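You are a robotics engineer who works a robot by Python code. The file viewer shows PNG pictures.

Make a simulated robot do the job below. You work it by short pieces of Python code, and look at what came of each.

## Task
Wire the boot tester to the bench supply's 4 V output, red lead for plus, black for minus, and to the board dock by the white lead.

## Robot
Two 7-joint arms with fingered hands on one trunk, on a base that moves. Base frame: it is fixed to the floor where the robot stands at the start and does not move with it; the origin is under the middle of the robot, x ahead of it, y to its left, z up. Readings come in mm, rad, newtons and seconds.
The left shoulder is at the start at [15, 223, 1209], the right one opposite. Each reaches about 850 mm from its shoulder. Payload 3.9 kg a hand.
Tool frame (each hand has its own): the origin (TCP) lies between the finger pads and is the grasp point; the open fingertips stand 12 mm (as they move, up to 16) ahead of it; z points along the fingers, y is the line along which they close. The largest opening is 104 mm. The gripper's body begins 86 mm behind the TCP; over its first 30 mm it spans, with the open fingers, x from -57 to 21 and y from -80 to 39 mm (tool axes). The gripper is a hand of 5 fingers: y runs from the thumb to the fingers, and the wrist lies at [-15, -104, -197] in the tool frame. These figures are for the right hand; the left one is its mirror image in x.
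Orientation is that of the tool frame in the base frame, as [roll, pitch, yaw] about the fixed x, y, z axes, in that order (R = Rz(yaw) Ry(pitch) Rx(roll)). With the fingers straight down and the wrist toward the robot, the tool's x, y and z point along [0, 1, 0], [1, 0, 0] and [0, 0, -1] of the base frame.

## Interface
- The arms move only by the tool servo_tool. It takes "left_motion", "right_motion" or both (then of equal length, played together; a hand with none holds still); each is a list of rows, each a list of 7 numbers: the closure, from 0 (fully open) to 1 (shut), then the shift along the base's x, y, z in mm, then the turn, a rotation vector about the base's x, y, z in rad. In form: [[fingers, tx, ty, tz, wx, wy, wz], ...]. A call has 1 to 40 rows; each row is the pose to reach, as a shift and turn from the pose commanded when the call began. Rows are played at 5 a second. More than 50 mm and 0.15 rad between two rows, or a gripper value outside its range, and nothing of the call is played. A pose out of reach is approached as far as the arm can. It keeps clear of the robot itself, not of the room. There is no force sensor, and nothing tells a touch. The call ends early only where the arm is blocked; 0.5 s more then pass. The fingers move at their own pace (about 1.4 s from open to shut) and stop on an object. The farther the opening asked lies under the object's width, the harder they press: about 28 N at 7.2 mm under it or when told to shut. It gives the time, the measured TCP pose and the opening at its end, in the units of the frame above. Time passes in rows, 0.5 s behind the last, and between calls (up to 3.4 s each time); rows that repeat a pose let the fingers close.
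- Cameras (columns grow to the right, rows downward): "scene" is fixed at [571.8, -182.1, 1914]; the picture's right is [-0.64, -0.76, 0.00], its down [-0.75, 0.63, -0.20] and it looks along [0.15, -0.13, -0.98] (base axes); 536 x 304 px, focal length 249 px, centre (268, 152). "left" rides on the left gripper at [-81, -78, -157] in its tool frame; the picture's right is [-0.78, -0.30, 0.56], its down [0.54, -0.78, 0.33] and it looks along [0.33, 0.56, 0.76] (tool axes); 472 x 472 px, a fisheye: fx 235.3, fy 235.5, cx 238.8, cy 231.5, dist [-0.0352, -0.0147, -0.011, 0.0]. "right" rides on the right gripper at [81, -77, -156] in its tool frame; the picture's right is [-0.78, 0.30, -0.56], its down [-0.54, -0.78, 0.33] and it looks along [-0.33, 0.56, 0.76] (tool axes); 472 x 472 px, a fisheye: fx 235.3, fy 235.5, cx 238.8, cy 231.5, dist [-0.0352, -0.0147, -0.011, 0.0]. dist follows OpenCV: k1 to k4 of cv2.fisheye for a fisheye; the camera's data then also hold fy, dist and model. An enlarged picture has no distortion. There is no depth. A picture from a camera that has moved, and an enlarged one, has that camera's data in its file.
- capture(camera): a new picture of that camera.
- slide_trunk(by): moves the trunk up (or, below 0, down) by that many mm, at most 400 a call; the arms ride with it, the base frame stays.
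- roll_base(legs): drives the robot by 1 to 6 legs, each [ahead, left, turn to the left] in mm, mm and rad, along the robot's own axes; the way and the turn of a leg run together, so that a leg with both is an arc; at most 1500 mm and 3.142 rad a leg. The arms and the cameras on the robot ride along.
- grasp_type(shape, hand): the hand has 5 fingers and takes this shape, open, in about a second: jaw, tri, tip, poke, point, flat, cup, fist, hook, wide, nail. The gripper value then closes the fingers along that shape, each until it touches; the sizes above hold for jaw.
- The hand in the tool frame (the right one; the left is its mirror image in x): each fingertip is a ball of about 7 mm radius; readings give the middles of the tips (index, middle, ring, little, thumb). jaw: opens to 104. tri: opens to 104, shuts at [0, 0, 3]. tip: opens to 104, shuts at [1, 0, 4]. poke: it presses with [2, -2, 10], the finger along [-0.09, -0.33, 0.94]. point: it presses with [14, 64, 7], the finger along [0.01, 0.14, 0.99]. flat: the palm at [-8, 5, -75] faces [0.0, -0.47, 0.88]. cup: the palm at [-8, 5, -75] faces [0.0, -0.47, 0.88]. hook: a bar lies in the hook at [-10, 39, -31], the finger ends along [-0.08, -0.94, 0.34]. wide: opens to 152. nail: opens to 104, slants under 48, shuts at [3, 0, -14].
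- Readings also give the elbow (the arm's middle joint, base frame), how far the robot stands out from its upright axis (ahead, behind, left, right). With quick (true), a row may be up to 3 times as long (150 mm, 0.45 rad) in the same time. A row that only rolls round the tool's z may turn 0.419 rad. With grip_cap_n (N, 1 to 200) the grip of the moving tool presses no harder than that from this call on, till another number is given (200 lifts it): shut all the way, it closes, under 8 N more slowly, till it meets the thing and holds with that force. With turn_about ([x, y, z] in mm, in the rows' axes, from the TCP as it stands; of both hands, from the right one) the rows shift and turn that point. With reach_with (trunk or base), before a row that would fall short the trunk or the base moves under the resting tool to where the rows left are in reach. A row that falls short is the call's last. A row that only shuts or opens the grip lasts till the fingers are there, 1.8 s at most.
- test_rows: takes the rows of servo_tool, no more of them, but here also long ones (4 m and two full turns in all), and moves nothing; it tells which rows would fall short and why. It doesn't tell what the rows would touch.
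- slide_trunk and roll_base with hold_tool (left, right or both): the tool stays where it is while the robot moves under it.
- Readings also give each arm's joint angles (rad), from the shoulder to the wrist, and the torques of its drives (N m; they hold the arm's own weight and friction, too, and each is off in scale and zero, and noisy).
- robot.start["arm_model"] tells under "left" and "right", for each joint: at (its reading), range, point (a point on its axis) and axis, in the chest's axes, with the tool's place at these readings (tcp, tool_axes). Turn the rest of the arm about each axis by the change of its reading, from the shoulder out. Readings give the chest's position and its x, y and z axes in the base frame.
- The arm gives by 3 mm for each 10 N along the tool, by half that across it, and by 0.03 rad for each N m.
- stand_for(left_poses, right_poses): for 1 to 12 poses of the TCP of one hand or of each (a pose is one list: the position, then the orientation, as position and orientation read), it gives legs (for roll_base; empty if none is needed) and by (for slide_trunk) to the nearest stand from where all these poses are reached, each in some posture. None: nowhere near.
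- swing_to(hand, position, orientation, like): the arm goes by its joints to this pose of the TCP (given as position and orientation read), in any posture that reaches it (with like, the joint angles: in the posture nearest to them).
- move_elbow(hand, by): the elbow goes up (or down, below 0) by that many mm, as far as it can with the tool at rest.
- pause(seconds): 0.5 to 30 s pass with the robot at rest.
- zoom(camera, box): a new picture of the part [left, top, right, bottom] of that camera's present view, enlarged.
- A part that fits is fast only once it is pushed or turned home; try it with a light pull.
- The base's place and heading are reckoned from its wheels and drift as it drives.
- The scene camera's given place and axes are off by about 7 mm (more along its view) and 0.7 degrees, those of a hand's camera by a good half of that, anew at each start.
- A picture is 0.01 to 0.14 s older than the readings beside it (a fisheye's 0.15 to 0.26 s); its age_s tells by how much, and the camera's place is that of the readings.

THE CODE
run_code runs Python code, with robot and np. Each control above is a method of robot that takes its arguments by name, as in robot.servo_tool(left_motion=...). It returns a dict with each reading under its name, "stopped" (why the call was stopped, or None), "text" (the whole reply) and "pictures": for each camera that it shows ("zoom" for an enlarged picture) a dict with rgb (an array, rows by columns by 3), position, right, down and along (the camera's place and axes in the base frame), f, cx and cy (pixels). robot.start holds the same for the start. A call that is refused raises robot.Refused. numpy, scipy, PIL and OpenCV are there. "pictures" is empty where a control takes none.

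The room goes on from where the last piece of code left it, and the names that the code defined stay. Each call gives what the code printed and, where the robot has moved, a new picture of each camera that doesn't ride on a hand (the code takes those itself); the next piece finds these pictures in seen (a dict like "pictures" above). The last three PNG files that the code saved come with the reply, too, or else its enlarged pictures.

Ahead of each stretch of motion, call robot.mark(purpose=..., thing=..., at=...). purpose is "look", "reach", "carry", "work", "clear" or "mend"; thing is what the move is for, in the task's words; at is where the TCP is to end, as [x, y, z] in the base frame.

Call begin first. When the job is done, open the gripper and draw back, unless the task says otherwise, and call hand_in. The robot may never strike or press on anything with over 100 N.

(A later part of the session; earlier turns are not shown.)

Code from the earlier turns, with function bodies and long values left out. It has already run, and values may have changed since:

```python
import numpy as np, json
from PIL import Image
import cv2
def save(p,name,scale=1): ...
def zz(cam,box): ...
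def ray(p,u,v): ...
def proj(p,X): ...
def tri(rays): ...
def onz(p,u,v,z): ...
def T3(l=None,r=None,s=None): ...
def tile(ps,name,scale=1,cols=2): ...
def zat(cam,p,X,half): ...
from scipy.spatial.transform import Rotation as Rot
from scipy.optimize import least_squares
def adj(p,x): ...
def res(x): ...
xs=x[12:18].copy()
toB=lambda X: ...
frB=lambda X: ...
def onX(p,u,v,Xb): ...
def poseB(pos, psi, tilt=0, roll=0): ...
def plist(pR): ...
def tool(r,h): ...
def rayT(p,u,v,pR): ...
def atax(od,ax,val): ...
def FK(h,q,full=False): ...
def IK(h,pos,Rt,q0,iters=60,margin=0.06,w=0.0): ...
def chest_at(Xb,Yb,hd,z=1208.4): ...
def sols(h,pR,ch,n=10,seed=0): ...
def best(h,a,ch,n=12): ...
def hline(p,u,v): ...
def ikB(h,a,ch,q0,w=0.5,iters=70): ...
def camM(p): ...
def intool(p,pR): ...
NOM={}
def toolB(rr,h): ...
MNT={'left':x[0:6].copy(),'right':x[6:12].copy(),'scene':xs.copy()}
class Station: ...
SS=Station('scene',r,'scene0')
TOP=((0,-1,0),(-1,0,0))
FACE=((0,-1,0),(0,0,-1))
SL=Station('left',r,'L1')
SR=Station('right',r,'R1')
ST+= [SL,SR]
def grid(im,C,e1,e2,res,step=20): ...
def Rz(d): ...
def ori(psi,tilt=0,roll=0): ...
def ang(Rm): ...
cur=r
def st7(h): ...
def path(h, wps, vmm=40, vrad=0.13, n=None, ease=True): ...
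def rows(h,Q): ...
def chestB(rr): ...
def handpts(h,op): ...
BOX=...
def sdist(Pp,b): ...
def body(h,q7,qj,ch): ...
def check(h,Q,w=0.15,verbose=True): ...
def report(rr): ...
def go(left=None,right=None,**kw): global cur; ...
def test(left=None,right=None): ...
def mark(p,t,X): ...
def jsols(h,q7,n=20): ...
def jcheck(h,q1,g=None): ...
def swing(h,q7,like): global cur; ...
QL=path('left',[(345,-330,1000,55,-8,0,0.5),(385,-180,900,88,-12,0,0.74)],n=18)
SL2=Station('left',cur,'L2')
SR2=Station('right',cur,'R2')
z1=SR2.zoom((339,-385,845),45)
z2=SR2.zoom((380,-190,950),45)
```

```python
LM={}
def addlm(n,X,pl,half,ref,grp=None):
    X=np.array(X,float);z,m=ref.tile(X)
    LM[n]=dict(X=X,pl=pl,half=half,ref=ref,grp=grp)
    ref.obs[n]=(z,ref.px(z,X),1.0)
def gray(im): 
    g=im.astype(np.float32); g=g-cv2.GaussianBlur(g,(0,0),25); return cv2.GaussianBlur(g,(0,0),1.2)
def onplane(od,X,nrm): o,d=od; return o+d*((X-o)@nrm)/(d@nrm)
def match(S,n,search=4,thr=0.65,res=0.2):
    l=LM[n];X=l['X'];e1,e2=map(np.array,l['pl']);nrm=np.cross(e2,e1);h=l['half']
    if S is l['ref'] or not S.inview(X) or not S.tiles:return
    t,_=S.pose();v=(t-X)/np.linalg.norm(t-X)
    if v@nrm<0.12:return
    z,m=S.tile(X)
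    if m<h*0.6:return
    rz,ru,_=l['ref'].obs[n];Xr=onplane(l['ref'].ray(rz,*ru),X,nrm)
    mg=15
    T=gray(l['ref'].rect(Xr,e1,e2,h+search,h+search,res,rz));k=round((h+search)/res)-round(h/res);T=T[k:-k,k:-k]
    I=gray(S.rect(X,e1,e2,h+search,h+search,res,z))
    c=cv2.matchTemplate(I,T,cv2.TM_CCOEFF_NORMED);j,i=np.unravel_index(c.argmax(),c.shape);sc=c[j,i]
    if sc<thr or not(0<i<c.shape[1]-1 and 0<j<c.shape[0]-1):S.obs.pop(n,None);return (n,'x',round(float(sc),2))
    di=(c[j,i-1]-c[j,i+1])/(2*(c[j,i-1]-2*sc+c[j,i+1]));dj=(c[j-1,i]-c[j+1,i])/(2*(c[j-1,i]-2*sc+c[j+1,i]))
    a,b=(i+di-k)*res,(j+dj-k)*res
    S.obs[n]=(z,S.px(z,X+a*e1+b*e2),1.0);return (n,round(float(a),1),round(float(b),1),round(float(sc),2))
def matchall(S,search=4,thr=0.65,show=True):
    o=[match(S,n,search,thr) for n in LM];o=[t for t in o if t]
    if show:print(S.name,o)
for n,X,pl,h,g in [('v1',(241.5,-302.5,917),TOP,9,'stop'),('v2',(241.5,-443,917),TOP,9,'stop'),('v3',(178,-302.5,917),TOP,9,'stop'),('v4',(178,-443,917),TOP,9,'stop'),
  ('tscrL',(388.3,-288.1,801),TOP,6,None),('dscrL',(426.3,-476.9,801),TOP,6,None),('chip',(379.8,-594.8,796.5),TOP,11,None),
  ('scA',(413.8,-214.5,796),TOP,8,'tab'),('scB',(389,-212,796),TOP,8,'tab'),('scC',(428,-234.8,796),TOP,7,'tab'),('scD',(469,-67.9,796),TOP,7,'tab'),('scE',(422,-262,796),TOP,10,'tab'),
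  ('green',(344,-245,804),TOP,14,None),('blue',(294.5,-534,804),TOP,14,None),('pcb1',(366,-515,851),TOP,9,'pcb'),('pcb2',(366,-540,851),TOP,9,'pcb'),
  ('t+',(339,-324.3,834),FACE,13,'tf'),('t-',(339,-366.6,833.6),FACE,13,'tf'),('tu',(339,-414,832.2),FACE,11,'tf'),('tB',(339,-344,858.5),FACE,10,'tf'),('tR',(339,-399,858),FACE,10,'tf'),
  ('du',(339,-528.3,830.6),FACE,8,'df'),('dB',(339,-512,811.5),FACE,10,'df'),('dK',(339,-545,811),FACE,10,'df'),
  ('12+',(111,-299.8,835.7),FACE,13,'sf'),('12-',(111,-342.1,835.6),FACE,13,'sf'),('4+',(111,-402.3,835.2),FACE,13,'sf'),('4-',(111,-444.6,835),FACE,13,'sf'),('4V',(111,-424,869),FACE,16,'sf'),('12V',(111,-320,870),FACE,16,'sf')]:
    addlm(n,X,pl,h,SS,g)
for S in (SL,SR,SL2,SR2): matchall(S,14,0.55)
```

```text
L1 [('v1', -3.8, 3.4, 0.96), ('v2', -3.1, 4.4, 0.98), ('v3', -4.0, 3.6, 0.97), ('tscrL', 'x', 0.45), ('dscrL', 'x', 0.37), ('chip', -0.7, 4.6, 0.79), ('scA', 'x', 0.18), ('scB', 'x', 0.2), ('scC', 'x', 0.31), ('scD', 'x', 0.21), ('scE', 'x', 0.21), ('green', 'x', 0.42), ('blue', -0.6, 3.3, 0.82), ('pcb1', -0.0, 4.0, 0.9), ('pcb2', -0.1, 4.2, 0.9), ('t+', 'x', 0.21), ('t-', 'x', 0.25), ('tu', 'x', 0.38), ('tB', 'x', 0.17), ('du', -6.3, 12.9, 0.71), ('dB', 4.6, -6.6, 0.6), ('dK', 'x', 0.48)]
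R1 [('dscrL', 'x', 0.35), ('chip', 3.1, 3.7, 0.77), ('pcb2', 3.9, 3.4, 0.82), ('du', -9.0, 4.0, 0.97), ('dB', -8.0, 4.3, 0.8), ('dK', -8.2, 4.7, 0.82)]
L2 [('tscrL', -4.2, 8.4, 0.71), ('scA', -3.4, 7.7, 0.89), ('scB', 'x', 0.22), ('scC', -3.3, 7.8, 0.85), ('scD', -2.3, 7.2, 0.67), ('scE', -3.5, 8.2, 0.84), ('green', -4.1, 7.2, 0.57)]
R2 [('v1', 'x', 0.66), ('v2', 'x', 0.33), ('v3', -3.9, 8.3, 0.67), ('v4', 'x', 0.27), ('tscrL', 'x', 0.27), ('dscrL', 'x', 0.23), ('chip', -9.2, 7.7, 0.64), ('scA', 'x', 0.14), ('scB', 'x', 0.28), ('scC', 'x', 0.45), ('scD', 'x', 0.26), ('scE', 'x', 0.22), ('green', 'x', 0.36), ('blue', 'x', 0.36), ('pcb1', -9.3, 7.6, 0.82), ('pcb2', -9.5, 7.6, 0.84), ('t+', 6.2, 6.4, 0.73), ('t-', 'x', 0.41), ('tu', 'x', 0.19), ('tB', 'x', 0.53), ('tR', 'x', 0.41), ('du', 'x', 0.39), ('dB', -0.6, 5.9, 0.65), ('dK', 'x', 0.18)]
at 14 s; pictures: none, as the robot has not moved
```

```python
for n in ('du','dB'): SL.obs.pop(n,None)
for n in ('t+','dB','v3'): SR2.obs.pop(n,None)
for n,uv in {'t+':(402,378),'t-':(417,450),'tu':(433,541),'du':(487,824)}.items(): SR2.obs[n]=(z1,np.array(uv)/1.9,1.0)
def BA(show=True):
    names=[n for n in LM];idx={n:i for i,n in enumerate(names)};sts=[S for S in ST if S.obs]
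    cams=['left','right','scene'];o1=18;o2=o1+6*len(sts);o3=o2+3*len(names)
    x0=np.r_[np.concatenate([MNT[c] for c in cams]),np.concatenate([S.n for S in sts]),np.concatenate([LM[n]['X'] for n in names])]
    X0=np.array([LM[n]['X'] for n in names])
    pre=[]
    for S in sts:
        ks=[n for n in S.obs if n in idx];d=np.array([[(S.obs[n][1][0]-S.obs[n][0]['cx'])/S.obs[n][0]['f'],(S.obs[n][1][1]-S.obs[n][0]['cy'])/S.obs[n][0]['f'],1] for n in ks]);d/=np.linalg.norm(d,axis=1)[:,None]
        pre.append((ks,np.array([idx[n] for n in ks]),d,np.array([S.obs[n][2] for n in ks])))
    grp={}
    for n in names: grp.setdefault(LM[n]['grp'],[]).append(idx[n])
    def f(x,det=False):
        X=x[o2:o3].reshape(-1,3);r=[];dd=[]
        for k,S in enumerate(sts):
            ci=cams.index(S.cam);n=x[o1+6*k:o1+6*k+6];t,M=S.pose(x[6*ci:6*ci+6],n);ks,ii,d,w=pre[k]
            c=(X[ii]-t)@M;e=np.cross(c,d);dist=np.linalg.norm(c,axis=1)
            e=e/((0.08+0.00025*dist)/w)[:,None]
            m=np.linalg.norm(e,axis=1,keepdims=True);r.append((e/(1+(m/2.5)**2)**0.25).ravel())
            if det:dd.append({a:round(float(b),1) for a,b in zip(ks,np.linalg.norm(np.cross(c,d),axis=1))})
            r.append(n/(np.array([.45,.45,.45,.001,.001,.001]) if S.cam!='scene' else 1e-4))
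        r.append(x[0:6]/[2.5,2.5,2.5,.005,.005,.005]);r.append(x[6:12]/[2.5,2.5,2.5,.005,.005,.005]);r.append((x[12:18]-xs)/[15,15,8,.012,.012,.015])
        r.append(((X-X0)/25).ravel())
        for g,ii in grp.items():
            if g in('stop','tab','pcb'): r.append((X[ii,2]-X[ii,2].mean())/0.15)
            if g in('tf','df','sf'):
                Y=X[ii,1]-X[ii,1].mean();Xx=X[ii,0]-X[ii,0].mean();sl=(Y@Xx)/(Y@Y);r.append((Xx-sl*Y)/0.1)
                v=X[idx['v1']]-X[idx['v2']]+X[idx['v3']]-X[idx['v4']];r.append([(sl-v[0]/v[1])/0.003])
        for a,b in(('t+','t-'),('t-','tu'),('12+','12-'),('12-','4+'),('4+','4-')): r.append([(X[idx[a],2]-X[idx[b],2])/0.15])
        r.append([(X[idx['chip'],2]-X[grp['tab'],2].mean()-0.8)/0.7])
        return dd if det else np.concatenate([np.ravel(a) for a in r])
    so=least_squares(f,x0,x_scale='jac',max_nfev=25);x=so.x
    for i,c in enumerate(cams):MNT[c]=x[6*i:6*i+6]
    for k,S in enumerate(sts):S.n=x[o1+6*k:o1+6*k+6]
    for n in names:LM[n]['X']=x[o2+3*idx[n]:o2+3*idx[n]+3]
    if show:
        print('cost',round(so.cost,1))
        for c in cams:print(c,MNT[c]*[1,1,1,1e3,1e3,1e3])
        for S,d in list(zip(sts,f(x,True)))[-show if show>1 else 0:]:print(S.name,S.n*[1,1,1,1e3,1e3,1e3],{a:b for a,b in d.items() if b>0.25},len(d))
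        print({n:LM[n]['X'].round(1).tolist() for n in('t+','t-','tu','du','4+','4-','v1','v2','scA','chip','tscrL')})
BA()
for S in (SL,SR,SL2,SR2): matchall(S,4,0.6)
BA()
```

```text
cost 20.9
left [ 1.59  1.35 -2.81  0.04  2.24 -4.61]
right [-2.43  7.1  -6.82  2.25 -5.03  4.06]
scene [-8.95 -0.08  0.26  2.48  5.24 16.32]
scene0 [-0.  0. -0. -0.  0.  0.] {'t+': 0.3, 'tu': 0.3} 30
L1 [-0.03 -0.   -0.12  0.14  0.07 -0.04] {} 7
R1 [-0.33 -0.09 -0.2   0.5  -0.8  -0.32] {} 5
L2 [ 0.08  0.04  0.03 -0.14  0.02 -0.14] {} 6
R2 [ 0.25  0.32 -0.02 -0.41  0.6   0.48] {} 7
{'t+': [329.7, -324.7, 834.2], 't-': [329.3, -366.8, 834.3], 'tu': [328.8, -413.7, 834.3], 'du': [326.7, -527.3, 835.2], '4+': [102.5, -401.2, 832.9], '4-': [102.2, -443.6, 832.9], 'v1': [233.1, -301.8, 917.9], 'v2': [232.2, -442.0, 918.0], 'scA': [406.5, -215.4, 793.3], 'chip': [370.3, -596.4, 793.9], 'tscrL': [380.1, -288.9, 799.5]}
L1 [('v1', 0.0, -0.0, 0.97), ('v2', -0.0, -0.0, 0.98), ('v3', 0.0, 0.0, 0.97), ('tscrL', 'x', 0.2), ('dscrL', 'x', 0.4), ('chip', -0.1, 0.0, 0.78), ('scA', 'x', 0.19), ('scB', 'x', 0.12), ('scC', 'x', 0.17), ('scD', 'x', 0.01), ('scE', 'x', 0.09), ('green', 'x', 0.41), ('blue', 0.0, 0.0, 0.81), ('pcb1', 0.0, -0.1, 0.89), ('pcb2', 0.1, -0.0, 0.89), ('t+', 'x', 0.06), ('t-', 'x', 0.12), ('tu', -0.2, 1.9, 0.83), ('tB', 'x', 0.07), ('du', 0.6, -0.9, 0.94), ('dB', 0.8, -2.1, 0.79), ('dK', 0.4, -1.5, 0.74)]
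R1 [('dscrL', 'x', 0.15), ('chip', 0.3, 0.2, 0.77), ('blue', -0.4, 0.3, 0.76), ('pcb2', -0.2, -0.1, 0.79), ('dK', 0.0, 0.0, 0.82)]
L2 [('tscrL', 0.0, 0.0, 0.71), ('scA', -0.0, 0.0, 0.9), ('scB', 'x', 0.39), ('scC', -0.1, -0.0, 0.85), ('scD', 0.0, 0.0, 0.9), ('scE', 0.0, -0.1, 0.84), ('green', 'x', 0.56)]
R2 [('v1', 3.8, 0.4, 0.92), ('v2', 1.2, -0.1, 0.97), ('v3', 3.7, -0.4, 0.94), ('v4', 0.6, -0.8, 0.96), ('tscrL', 'x', 0.36), ('dscrL', 'x', 0.07), ('chip', -0.2, -0.2, 0.66), ('scA', 'x', 0.14), ('scB', 'x', 0.14), ('scC', 'x', 0.18), ('scD', 'x', 0.25), ('scE', 'x', 0.1), ('green', 'x', 0.11), ('blue', 'x', 0.41), ('pcb1', 0.2, -0.1, 0.85), ('pcb2', 0.0, 0.0, 0.85), ('t+', 1.4, -0.4, 0.89), ('t-', 0.9, -0.4, 0.92), ('tu', -0.1, -0.2, 0.95), ('tB', 1.6, 0.5, 0.83), ('tR', 0.8, -0.1, 0.83), ('du', 1.0, -0.3, 0.97), ('dB', 1.5, -0.1, 0.8), ('dK', 1.1, -0.4, 0.79)]
cost 26.9
left [ 1.46  2.45 -3.37  1.72  1.1  -5.06]
right [-3.18  6.61 -7.6   3.03 -3.47  4.07]
scene [-9.47  1.76  3.25  4.53  5.95 16.42]
scene0 [-0.  0.  0. -0.  0.  0.] {} 30
L1 [-0.06  0.04 -0.22  0.18 -0.05 -0.16] {'tu': 0.3} 11
R1 [-0.47 -0.05 -0.08  0.29 -0.71 -0.58] {'chip': 0.3} 6
L2 [ 0.11  0.04  0.11 -0.11  0.1  -0.04] {} 5
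R2 [ 0.37  0.27 -0.17 -0.17  0.57  0.75] {'tu': 0.4} 15
{'t+': [329.2, -324.9, 835.6], 't-': [328.7, -366.9, 835.6], 'tu': [328.1, -414.1, 835.6], 'du': [326.5, -527.2, 835.9], '4+': [102.8, -401.2, 833.1], '4-': [102.4, -443.5, 833.1], 'v1': [232.5, -301.8, 918.6], 'v2': [231.6, -441.8, 918.7], 'scA': [406.0, -216.0, 794.1], 'chip': [369.9, -595.9, 794.5], 'tscrL': [379.6, -289.3, 800.2]}
at 14 s; pictures: none, as the robot has not moved
```

```python
def overlay(S,z,pts,scale=2,col=(255,0,255)):
    im=cv2.resize(np.asarray(z['rgb']),None,fx=scale,fy=scale,interpolation=cv2.INTER_CUBIC)
    for p in pts:
        X=np.array(p[:3],float);c=S.c(X);n=c/np.linalg.norm(c);a=np.cross(n,[0,1,0]);a/=np.linalg.norm(a);b=np.cross(n,a)
        rr=p[3] if len(p)>3 else 0.5
        t=np.linspace(0,2*np.pi,40);cc=c+rr*(np.cos(t)[:,None]*a+np.sin(t)[:,None]*b)
        u=np.stack([z['cx']+z['f']*cc[:,0]/cc[:,2],z['cy']+z['f']*cc[:,1]/cc[:,2]],-1)*scale-0.5
        cv2.polylines(im,[(u*16).astype(np.int32)],True,col,1,cv2.LINE_AA,4)
    return im
def tipsB(S): return [np.r_[S.tool[0]+S.tool[1]@t,7] for t in S.tips]
tp=tipsB(SL2)
za=SL2.zoom(SL2.tool[0],39,False); zb=SR2.zoom(SL2.tool[0]+[-10,0,45],30,False)
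tile([overlay(SL2,za,tp),overlay(SR2,zb,tp)],'a.png',1)
C=(402,-179,799.6); 
tile([grid(SL2.rect(C,*TOP,25,35,0.1),C,*TOP,0.1,5),grid(SS.rect(C,*TOP,25,35,0.1),C,*TOP,0.1,5)],'b.png',1)
print(zb['f'])
```

```text
1257.7
at 14 s; pictures: a.png, b.png
```

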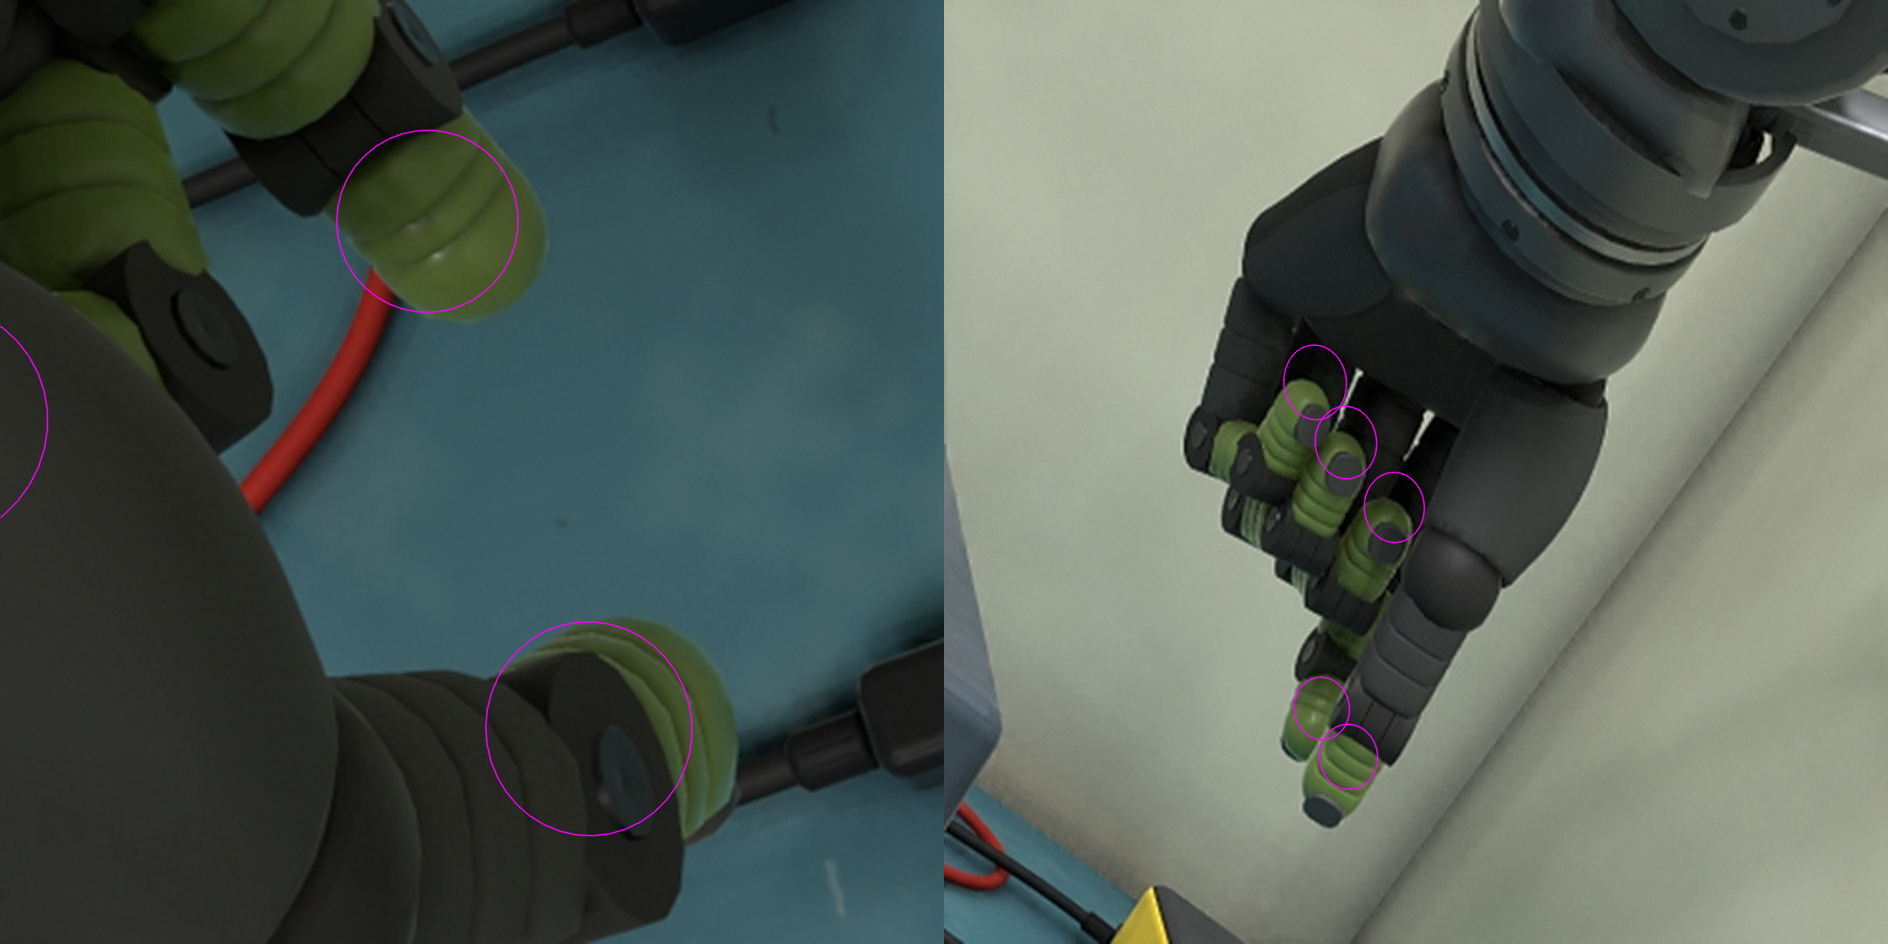

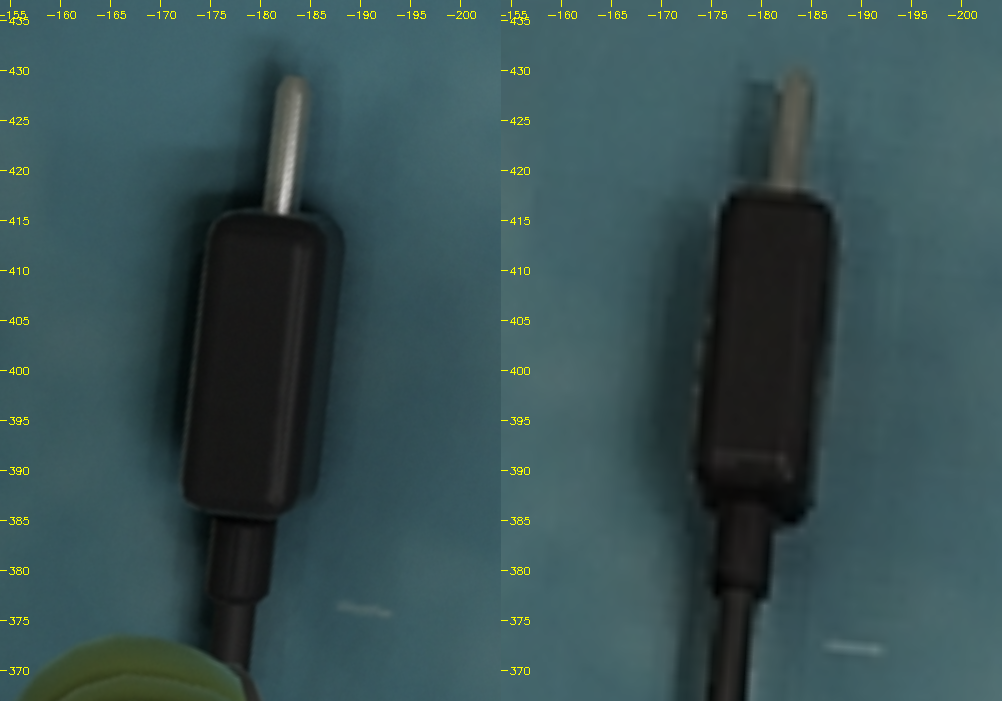

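```python
FIX=[]  # (station, tile, uv, point, sigma, own)
def addfix(S,z,uv,X,sig,own=False):
    d=np.array([(uv[0]-z['cx'])/z['f'],(uv[1]-z['cy'])/z['f'],1]);FIX.append((S,d/np.linalg.norm(d),np.array(X[:3]),sig,own))
for k,uv in zip(range(5),((1309,727),(1388,527),(1340,460),(1304,408),(1336,788))): addfix(SR2,zb,((uv[0]-944)/2,uv[1]/2),tp[k],1.6)
addfix(SL2,za,(462/2,237/2),SL2.tips[0],0.9,True);addfix(SL2,za,(632/2,722/2),SL2.tips[4],0.9,True)
import inspect
_ls=least_squares
def extra(x,sts,cams):
    r=[]
    for S,d,X,sig,own in FIX:
        m=x[6*cams.index(S.cam):6*cams.index(S.cam)+6]
        if own: c=((X-NOM[S.cam][0])@NOM[S.cam][1]-m[:3])@Rot.from_rotvec(m[3:]).as_matrix()
        else:
            k=sts.index(S);t,M=S.pose(m,x[18+6*k:24+6*k]);c=(X-t)@M
        r.append(np.cross(c,d)/sig)
    return np.concatenate(r)
def least_squares(f,x0,**kw):
    sts=[S for S in ST if S.obs]
    return _ls(lambda x:np.r_[f(x),extra(x,sts,['left','right','scene'])],x0,**kw)
zr=SR2.zoom(SR2.tool[0],75,False)
matchall(SR,6,0.6,False);matchall(SR2,4,0.6,False)
BA()
tile([overlay(SL2,za,tp),overlay(SR2,zb,tp)],'a.png',0.8)
Image.fromarray(overlay(SR2,zr,tipsB(SR2))).save('b.png')
```

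```text
cost 33.7
left [-0.15  0.66 -6.59  0.89 -0.7  -6.58]
right [-0.38  5.33 -9.35  5.71 -4.04  2.72]
scene [-7.68  2.26 -0.95  5.32  5.09 14.17]
scene0 [-0.  0. -0. -0.  0.  0.] {'tu': 0.3} 30
L1 [-0.09  0.11 -0.29  0.01 -0.13 -0.26] {'tu': 0.3} 11
R1 [-0.53 -0.02 -0.17  0.32 -0.95 -0.67] {'chip': 0.3} 6
L2 [ 0.12  0.06  0.07 -0.14  0.13 -0.03] {} 5
R2 [ 0.52  0.2  -0.14 -0.09  0.79  0.78] {'tu': 0.3} 15
{'t+': [328.8, -325.1, 839.8], 't-': [328.5, -367.1, 839.8], 'tu': [327.9, -414.3, 839.8], 'du': [326.6, -527.4, 839.9], '4+': [103.5, -402.4, 833.4], '4-': [103.3, -444.8, 833.4], 'v1': [232.0, -302.2, 922.7], 'v2': [231.4, -442.2, 922.7], 'scA': [405.6, -215.9, 798.1], 'chip': [370.3, -596.0, 798.6], 'tscrL': [379.4, -289.3, 804.2]}
at 14 s; pictures: a.png, b.png
```

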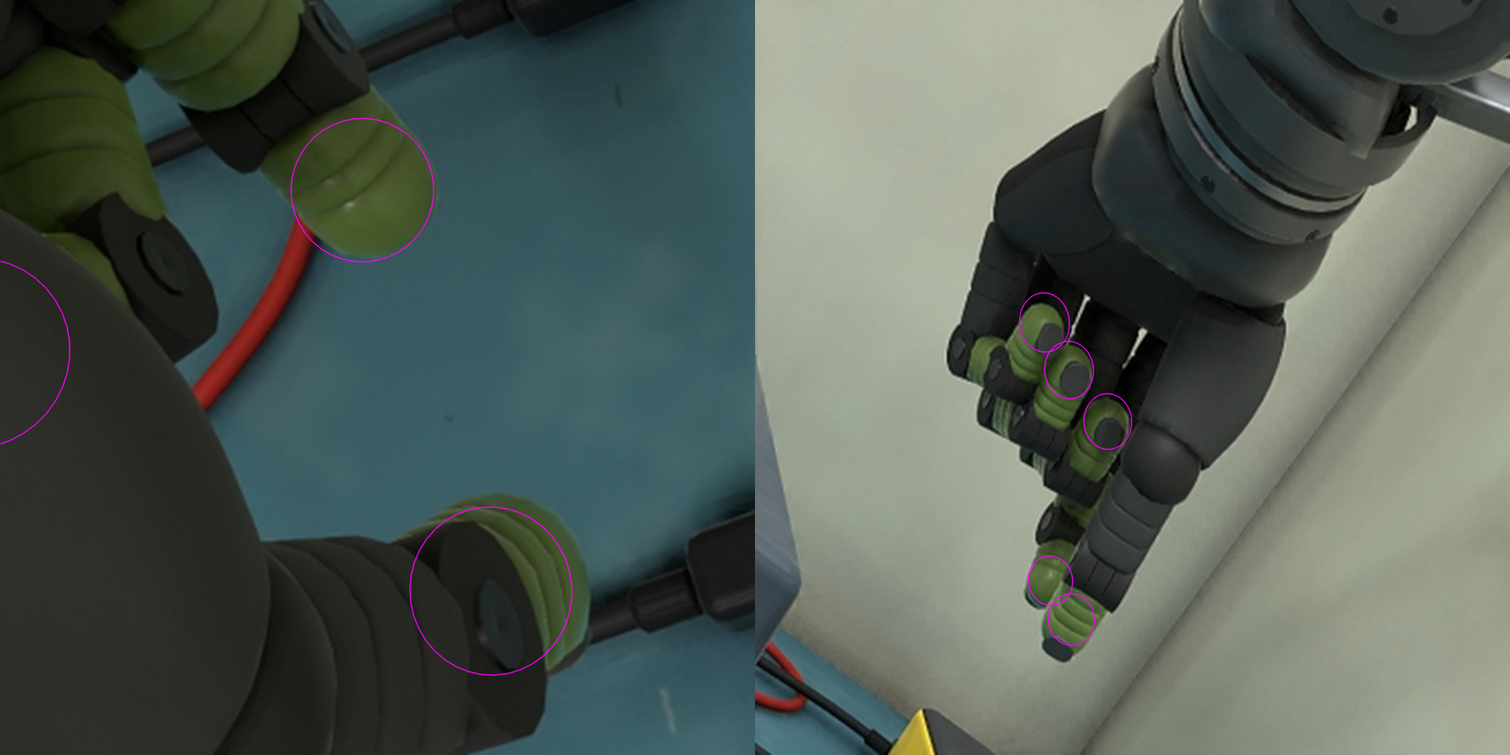

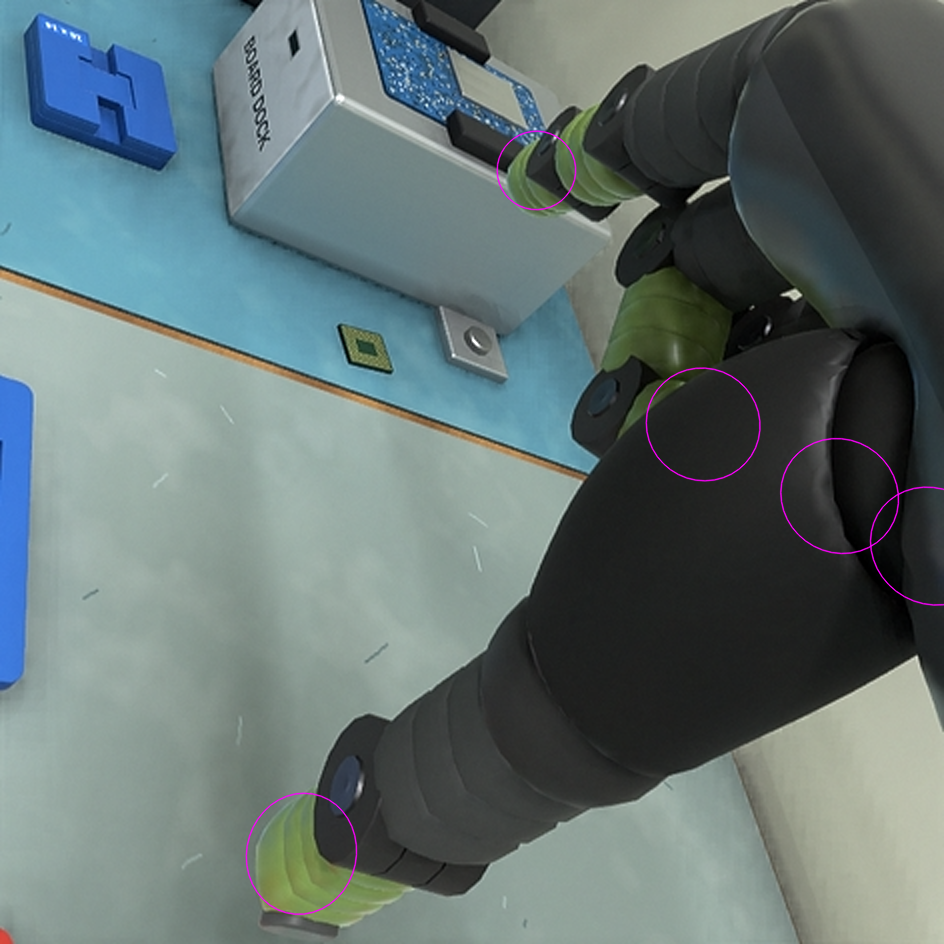

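```python
def vz(S,X,half=12,N=600):
    # virtual view of the stored fisheye picture, looking at X
    c=S.c(X);n=c/np.linalg.norm(c);a=np.cross([0,1,0],n);a/=np.linalg.norm(a);b=np.cross(n,a)
    g=(np.arange(N)-(N-1)/2)*2*half/N;Pp=c+g[None,:,None]*a+g[:,None,None]*b
    p=S.base;rr=np.hypot(Pp[...,0],Pp[...,1]);th=np.arctan2(rr,Pp[...,2]);k=p['dist'];td=th*(1+k[0]*th**2+k[1]*th**4+k[2]*th**6)
    u=(p['cx']+p['f']*td*Pp[...,0]/rr-0.5).astype(np.float32);v=(p['cy']+p['fy']*td*Pp[...,1]/rr-0.5).astype(np.float32)
    im=cv2.remap(np.asarray(p['rgb']),u,v,cv2.INTER_CUBIC);cv2.circle(im,(N//2,N//2),int(7*N/2/half),(255,0,255),1,cv2.LINE_AA)
    return im
t1=tipsB(SL);t2=tipsB(SR2);t3=tipsB(SL2)
tile([vz(SL,t1[0][:3],16,400),vz(SL,t1[4][:3],16,400),vz(SR2,t2[0][:3],16,400)[:,::-1],vz(SR2,t2[4][:3],16,400)[:,::-1],vz(SL2,t3[0][:3],16,400),vz(SL2,t3[4][:3],16,400)],'a.png',1,cols=2)
# hand profile in the tool's x-z plane, from the right camera
pL,RL=SL2.tool
def prof(u,v,y):
    o,d=SR2.ray(zb,(u-944)/2,v/2);o=(o-pL)@RL;d=d@RL;return o+d*(y-o[1])/d[1]
for n,a in dict(lPIP=(1186,440,28),lPIPlow=(1195,470,28),lMCP=(1235,283,15),palm=(1245,245,0),palm2=(1255,215,-20),lDIP=(1230,470,5),rPIP=(1222,520,35),mPIP=(1277,575,40),tIP=(1392,762,-32),tprox=(1465,632,-35),tMCP=(1503,582,-35),tb=(1570,510,-32),tb2=(1605,410,-28),nail=(1325,826,-22),inail=(1292,758,22)).items(): print(n,prof(*a))
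```

```text
lPIP [ 52.39  28.   -38.58]
lPIPlow [ 48.03  28.   -33.81]
lMCP [ 56.49  15.   -73.38]
palm [ 59.71   0.   -82.16]
palm2 [ 63.1  -20.   -89.62]
lDIP [ 44.59   5.   -40.84]
rPIP [ 36.69  35.   -25.78]
mPIP [ 18.44  40.   -19.73]
tIP [ -7.82 -32.    -7.69]
tprox [-10.11 -35.   -40.42]
tMCP [-13.34 -35.   -53.28]
tb [-21.32 -32.   -72.23]
tb2 [-20.18 -28.   -92.27]
nail [ -1.94 -22.    14.4 ]
inail [ 1.42 22.   13.56]
at 14 s; pictures: a.png
```

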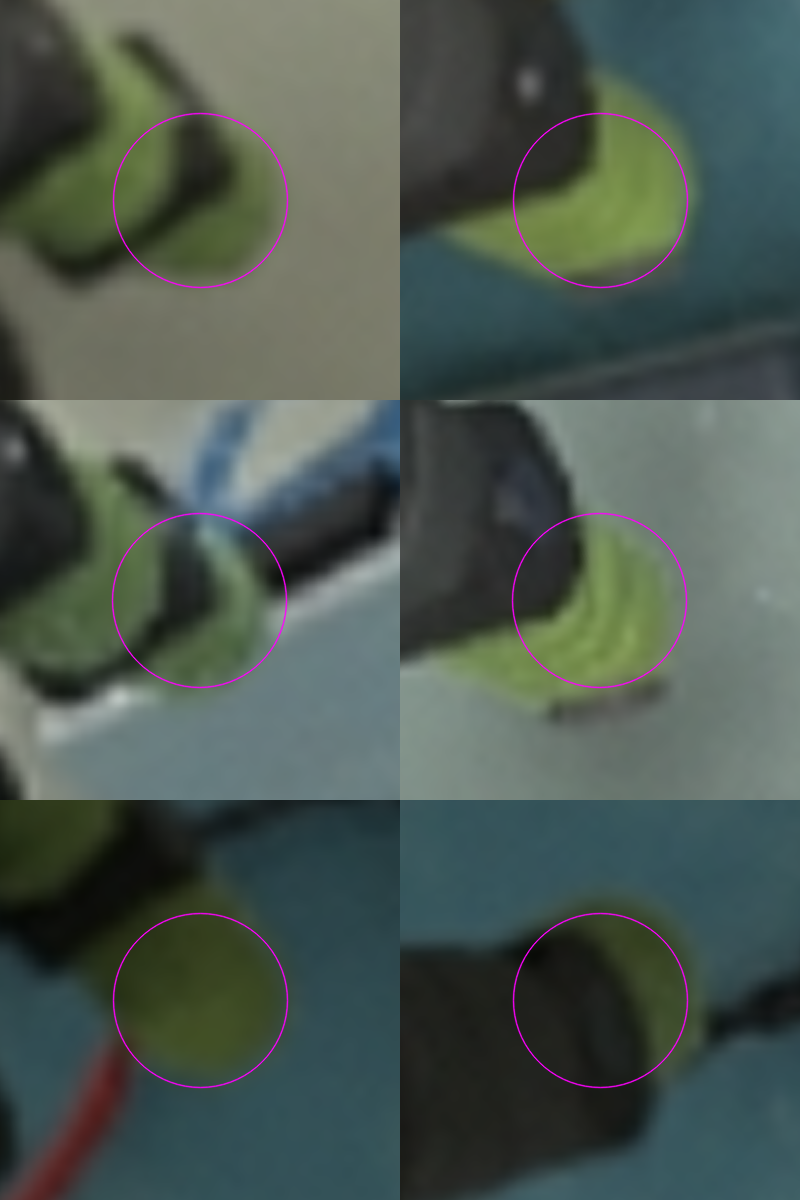

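```python
def addfix_v(S,k,off,sig=0.7):
    c=S.c(tipsB(S)[k][:3]);n=c/np.linalg.norm(c);a=np.cross([0,1,0],n);a/=np.linalg.norm(a);b=np.cross(n,a)
    d=c+off[0]*a+off[1]*b;FIX.append((S,d/np.linalg.norm(d),S.tips[k],sig,True))
addfix_v(SL,0,(-0.3,-0.4));addfix_v(SL,4,(0.6,-1.0));addfix_v(SR2,0,(1.0,0.9));addfix_v(SR2,4,(0.8,0.9))
BA()
ZT=lambda:np.mean([LM[n]['X'][2] for n in LM if LM[n]['grp']=='tab'])
C=(402,-181,ZT()+5.5)
im=grid(SL2.rect(C,*TOP,25,35,0.1),C,*TOP,0.1,5);Image.fromarray(im).save('a.png');print(ZT())
def tcp_for(pinch,psi,tilt,roll=0,pt=(0,0,3.4)): return np.array(pinch,float)-ori(psi,tilt,roll)@np.array(pt)
T=tcp_for((394.5,-180,ZT()+24),84.5,-10)
QL=path('left',[(*T,84.5,-10,0,0.74)],vmm=25)
check('left',QL)
go(left=QL)
def station(h,name,pts,search=4,ba=True):
    S=Station(h,cur,name);S.cover([LM[p]['X'] if isinstance(p,str) else p for p in pts]);ST.append(S);matchall(S,search,0.65,False)
    print(name,'matched',list(S.obs))
    if ba and S.obs:BA(2)
    return S
SL3=station('left','L3',[(402,-181,803),'scA','scC','scE','scD','tscrL','green'])
C=(402,-181,ZT()+5.5);print(ZT())
Image.fromarray(grid(SL3.rect(C,*TOP,35,35,0.1),C,*TOP,0.1,5)).save('b.png')
```

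```text
cost 35.6
left [-0.68  1.11 -6.67  1.35  0.1  -6.29]
right [-0.93  4.56 -9.23  5.32 -3.96  2.43]
scene [-9.21  2.45  0.13  5.61  6.27 14.87]
scene0 [-0.  0. -0. -0.  0.  0.] {'tu': 0.3} 30
L1 [-0.01  0.13 -0.23 -0.   -0.05 -0.32] {'tu': 0.3} 11
R1 [-0.59  0.06 -0.27  0.28 -1.21 -0.87] {} 6
L2 [ 0.14  0.04  0.08 -0.11  0.14 -0.07] {} 5
R2 [ 0.72  0.24 -0.09 -0.23  1.21  0.94] {'tu': 0.3} 15
{'t+': [328.6, -325.1, 840.1], 't-': [328.2, -367.0, 840.1], 'tu': [327.7, -414.2, 840.1], 'du': [326.3, -527.2, 840.3], '4+': [103.5, -402.1, 833.4], '4-': [103.3, -444.5, 833.4], 'v1': [231.9, -302.0, 922.8], 'v2': [231.2, -441.9, 922.8], 'scA': [405.3, -216.2, 798.6], 'chip': [369.8, -595.8, 799.0], 'tscrL': [379.0, -289.4, 804.7]}
798.5937441132892
left 5 rows ikerr 0.0 q [ 0.89  0.56 -0.83  1.11  0.26 -1.49  1.77] elbow [  36. -233. 1034.] {'table': (20, 'itip', 4), 'supply': (57, 'fa3', 4), 'back': (32, 'cam', 4)}
left at [ 392.97 -178.9   828.2 ] ang [84.78 -9.97  0.09] err [-0.94  1.05  2.26] open 25.9 q [ 0.89  0.58 -0.83  1.12  0.27 -1.49  1.78] elb [  32. -231. 1034.]
right at [ 288.63 -721.92  893.4 ] ang [ 72.16  -0.06 -24.79] err [ 0.63  0.08 -1.6 ] open 103.9 q [ 0.86  1.05 -1.23  1.88 -1.26  0.44  2.29] elb [   54. -1124.  1093.]
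t 14.9 stopped None chest [-180.54 -647.89 1208.1 ] tipsL [[-0.2, 21.0, 4.2], [-0.4, -21.2, 2.5]]
L3 matched ['tscrL', 'scA', 'scC', 'scD', 'scE']
cost 41.2
left [-1.06  1.17 -6.57  1.72  1.32 -6.61]
right [-1.01  4.57 -9.3   5.04 -3.54  2.56]
scene [-9.69  3.24  1.43  6.69  6.68 15.67]
R2 [ 0.69  0.3  -0.11 -0.28  1.19  0.93] {'tu': 0.3} 15
L3 [-0.81 -0.16 -0.01  0.42 -0.89  0.1 ] {} 5
{'t+': [328.8, -325.3, 840.0], 't-': [328.4, -367.2, 840.0], 'tu': [327.8, -414.4, 840.0], 'du': [326.4, -527.3, 840.1], '4+': [103.8, -402.0, 833.5], '4-': [103.5, -444.4, 833.5], 'v1': [232.1, -302.2, 922.7], 'v2': [231.3, -441.9, 922.7], 'scA': [405.9, -216.6, 798.0], 'chip': [369.9, -595.9, 798.9], 'tscrL': [379.5, -289.8, 804.3]}
798.0095489543207
at 15 s; pictures: scene, a.png, b.png
```

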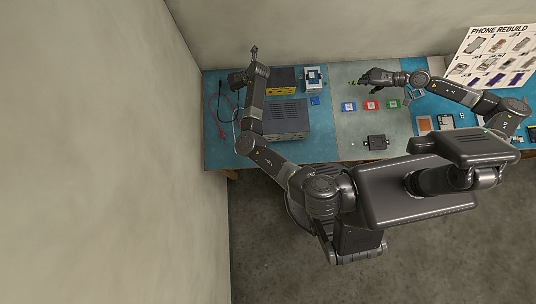

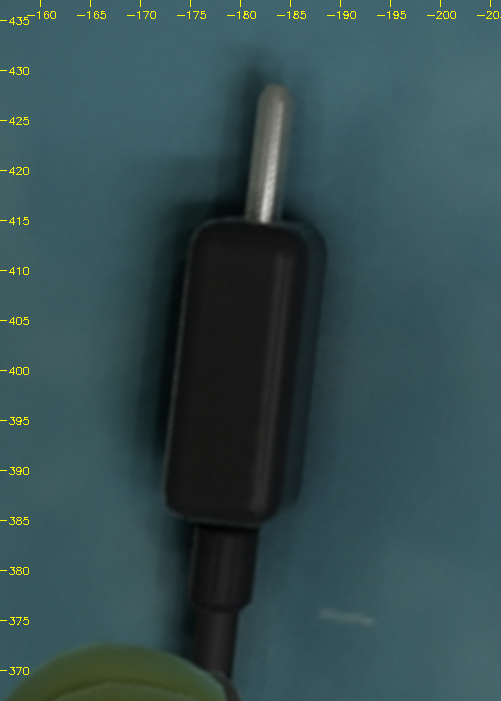

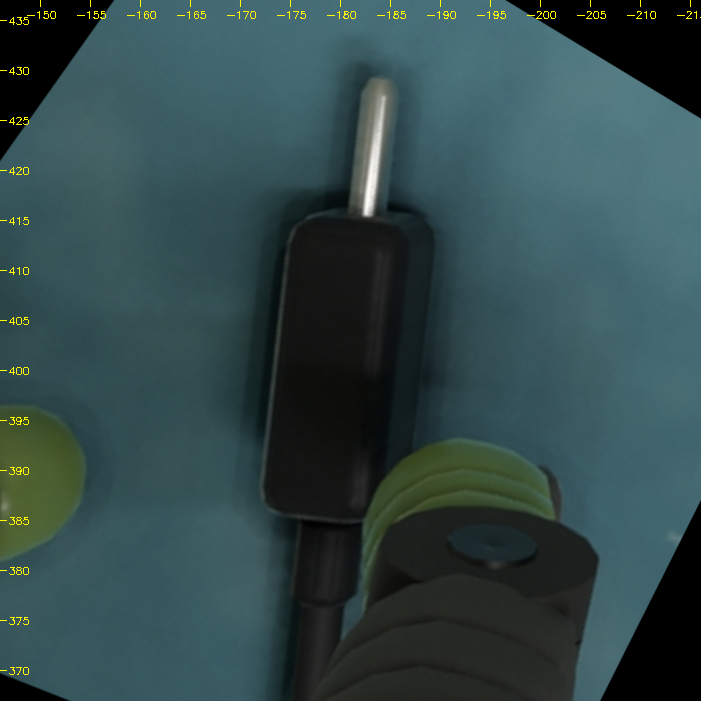

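```python
T=tcp_for((394.7,-180.4,807.3),84,-10)-np.array([-0.9,1.1,1.3])
QL=path('left',[(*T,84,-10,0,0.76)],vmm=9)
QL=np.vstack([QL,np.r_[QL[-1][:6],1.0]])
go(left=QL,grip_cap_n=5)
SL4=Station('left',cur,'L4');SL4.cover([(402,-181,803)])
C=(402,-181,ZT()+5.5)
Image.fromarray(grid(SL4.rect(C,*TOP,35,35,0.1),C,*TOP,0.1,5)).save('a.png')
print(cur['left_joint torques'])
```

```text
left at [ 393.29 -183.88  812.5 ] ang [ 84.13 -10.03   0.2 ] err [-1.73 -2.44  3.15] open 5.0 q [ 0.87  0.56 -0.84  1.09  0.26 -1.46  1.78] elb [  31. -236. 1033.]
right at [ 288.3  -723.16  893.9 ] ang [ 72.16  -0.06 -24.84] err [ 0.3  -1.16 -1.1 ] open 103.9 q [ 0.86  1.05 -1.23  1.88 -1.26  0.44  2.29] elb [   54. -1124.  1093.]
t 16.2 stopped None chest [-180.06 -650.39 1208.9 ] tipsL [[-1.0, 9.5, 4.6], [1.2, -15.3, 3.7]]
[17.94, 6.27, 3.42, 0.07, -0.77, -0.38, -0.17]
at 16 s; pictures: scene, a.png
```

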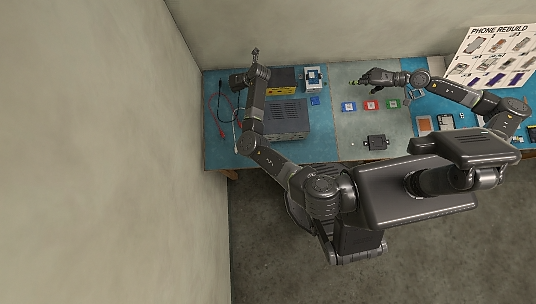

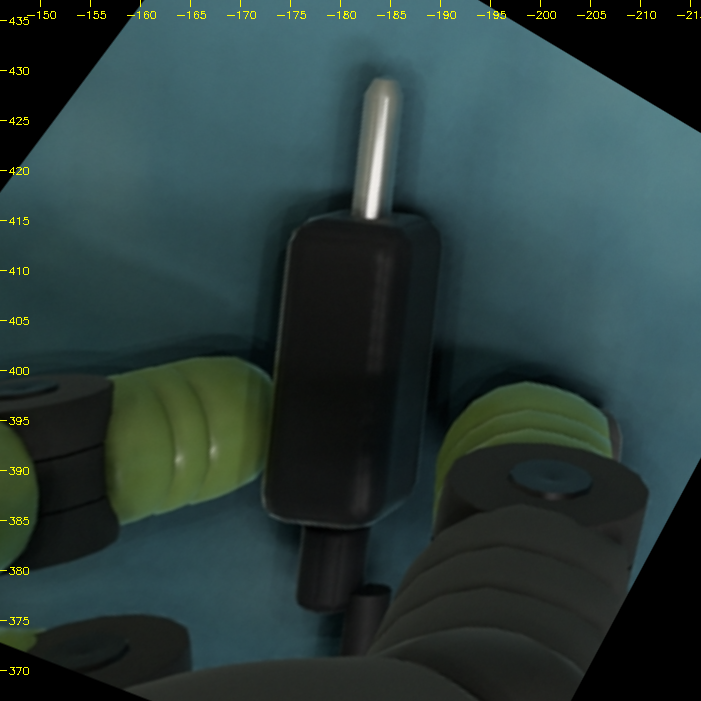

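```python
def planview(S,C,h=35,res=0.1,step=5,z=None):
    if z is None: z=S.zoom(C)
    return grid(S.rect(C,*TOP,h,h,res,z),C,*TOP,res,step)
SL4=Station('left',cur,'L4');print(SL4.base['position'],SL4.base['age_s'])
Image.fromarray(planview(SL4,C)).save('a.png')
print(robot.test_rows(left_motion=[[1,0,0,0,0,0,0]])['text'])
z=zz('scene',[215,60,260,86]);save(z,'b.png',2)
```

```text
[1073.  -534.9  982. ] 0.236
every row is in reach
left fingertips at the last pose, as now bent (base frame): [[1094.0, -433.0, 806.0], [1071.0, -431.0, 855.0], [1056.0, -422.0, 860.0], [1046.0, -413.0, 865.0], [1076.0, -452.0, 806.0]]
at 16 s; pictures: scene, a.png, b.png
```

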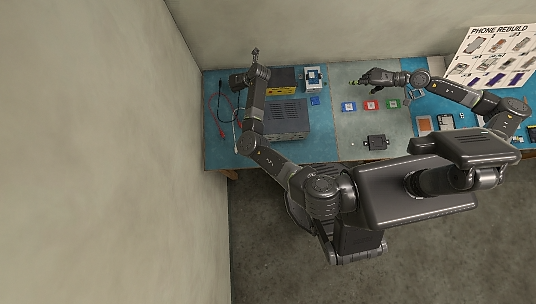

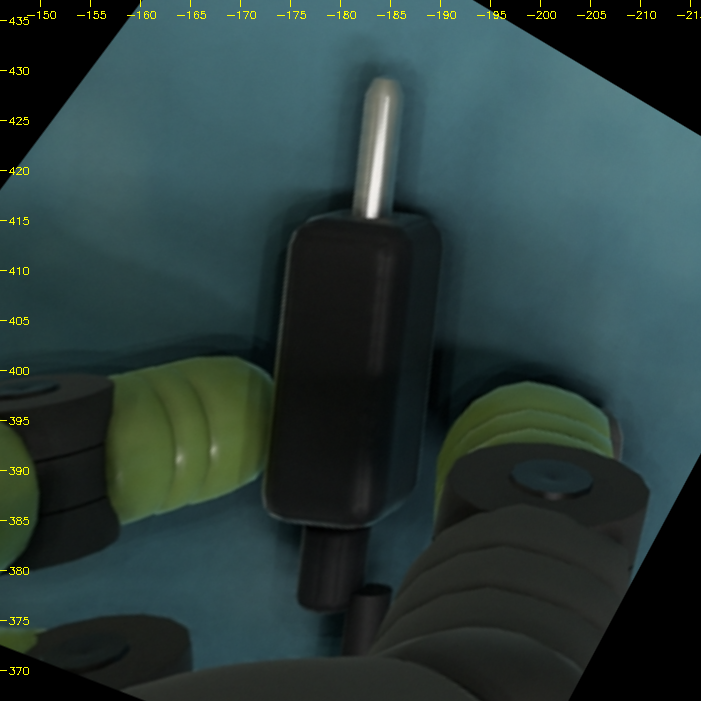

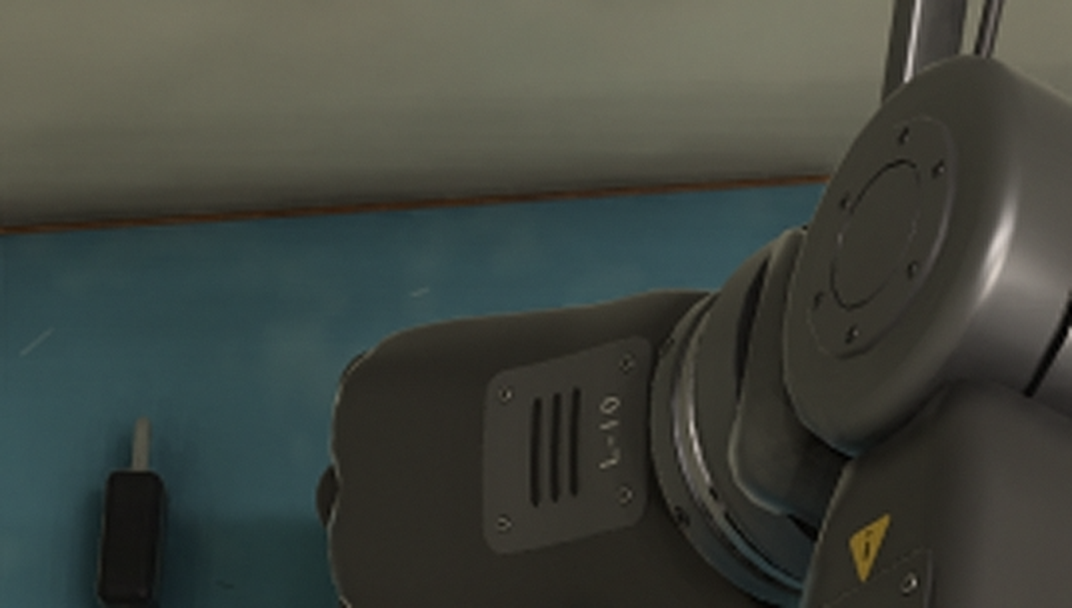

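```python
q=st7('left');q[2]+=2.0
go(left=np.array([q,q]))
SL4=Station('left',cur,'L4')
Image.fromarray(planview(SL4,C)).save('a.png')
```

```text
left at [ 393.42 -180.18  812.7 ] ang [84.33 -9.97  0.03] err [-1.59  1.26  1.35] open 2.7 q [ 0.87  0.56 -0.84  1.09  0.26 -1.46  1.78] elb [  34. -238. 1033.]
right at [ 288.69 -721.5   893.1 ] ang [ 72.16  -0.06 -24.79] err [ 0.69  0.5  -1.9 ] open 103.9 q [ 0.86  1.05 -1.23  1.88 -1.26  0.44  2.29] elb [   54. -1124.  1093.]
t 17.2 stopped None chest [-180.84 -649.85 1208.6 ] tipsL [[-1.0, 9.5, 4.6], [-0.4, -12.5, 4.3]]
at 17 s; pictures: scene, a.png
```

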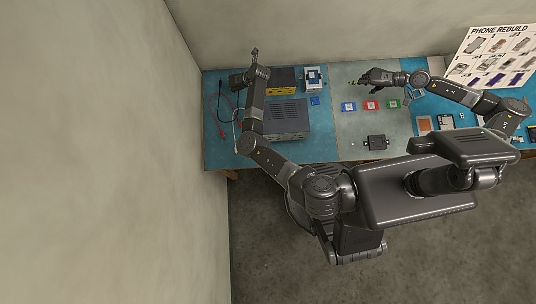

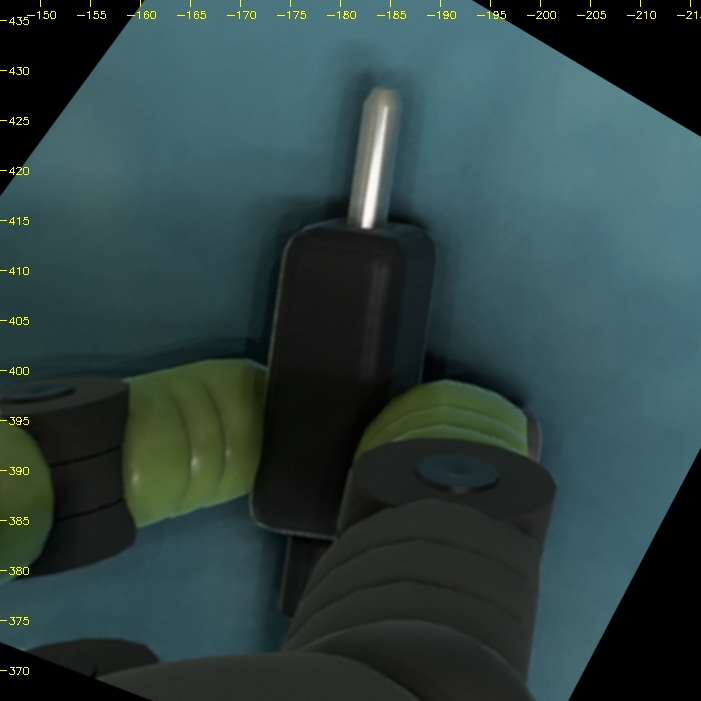

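```python
BOX.update(table=((-10,-2400,700),(487,0,798)),supply=((102.5,-470.5,798),(250.5,-273,922.8)),tester=((328,-439.5,798),(427,-301,878.5)),dock=((326,-563.5,798),(424,-490,858)),back=((488,-3000,0),(600,100,2500)),green=((310,-270,798),(360,-220,808)),blue=((265,-556,798),(306,-513,808)))
q0=st7('left');piv=q0[:3]+ori(*q0[3:6])@np.array([0,0,7.])
wp=[]
for dx,dy,ps,g in ((-30,4,85,-3),(-57,8,86,10)):
    wp.append((*tcp_for(piv+[dx,dy,0.6],ps,g,0,(0,0,7)),ps,g,0,1))
QL=path('left',wp,vmm=12,vrad=0.07)
check('left',QL)
mark('carry','black lead',(306,-367,845))
go(left=QL)
SL5=Station('left',cur,'L5');C=(343,-173,ZT()+5.5)
Image.fromarray(planview(SL5,C)).save('a.png')
zb=SR2.zoom(SL5.tool[0]+[0,0,15],30,False);save(zb,'b.png',2)
```

```text
left 8 rows ikerr 0.0 q [ 0.98  0.54 -0.98  0.97  0.38 -1.69  1.62] elbow [  55. -241. 1051.] {'table': (4, 'itip', 7), 'supply': (40, 'fa3', 0), 'back': (16, 'cam', 7), 'green': (27, 'tIP', 2)}
left at [ 339.34 -173.19  813.7 ] ang [86.14 10.03  0.15] err [-1.1   0.46  1.75] open 2.8 q [ 0.94  0.53 -0.88  0.99  0.31 -1.72  1.58] elb [  53. -242. 1045.]
right at [ 288.81 -721.66  893.  ] ang [ 72.16  -0.06 -24.79] err [ 0.81  0.34 -2.  ] open 103.9 q [ 0.86  1.05 -1.23  1.88 -1.26  0.44  2.29] elb [   54. -1124.  1093.]
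t 19.2 stopped None chest [-180.72 -650.01 1208.7 ] tipsL [[-2.1, 9.3, 3.4], [-0.4, -12.5, 4.3]]
at 19 s; pictures: scene, a.png, b.png
```

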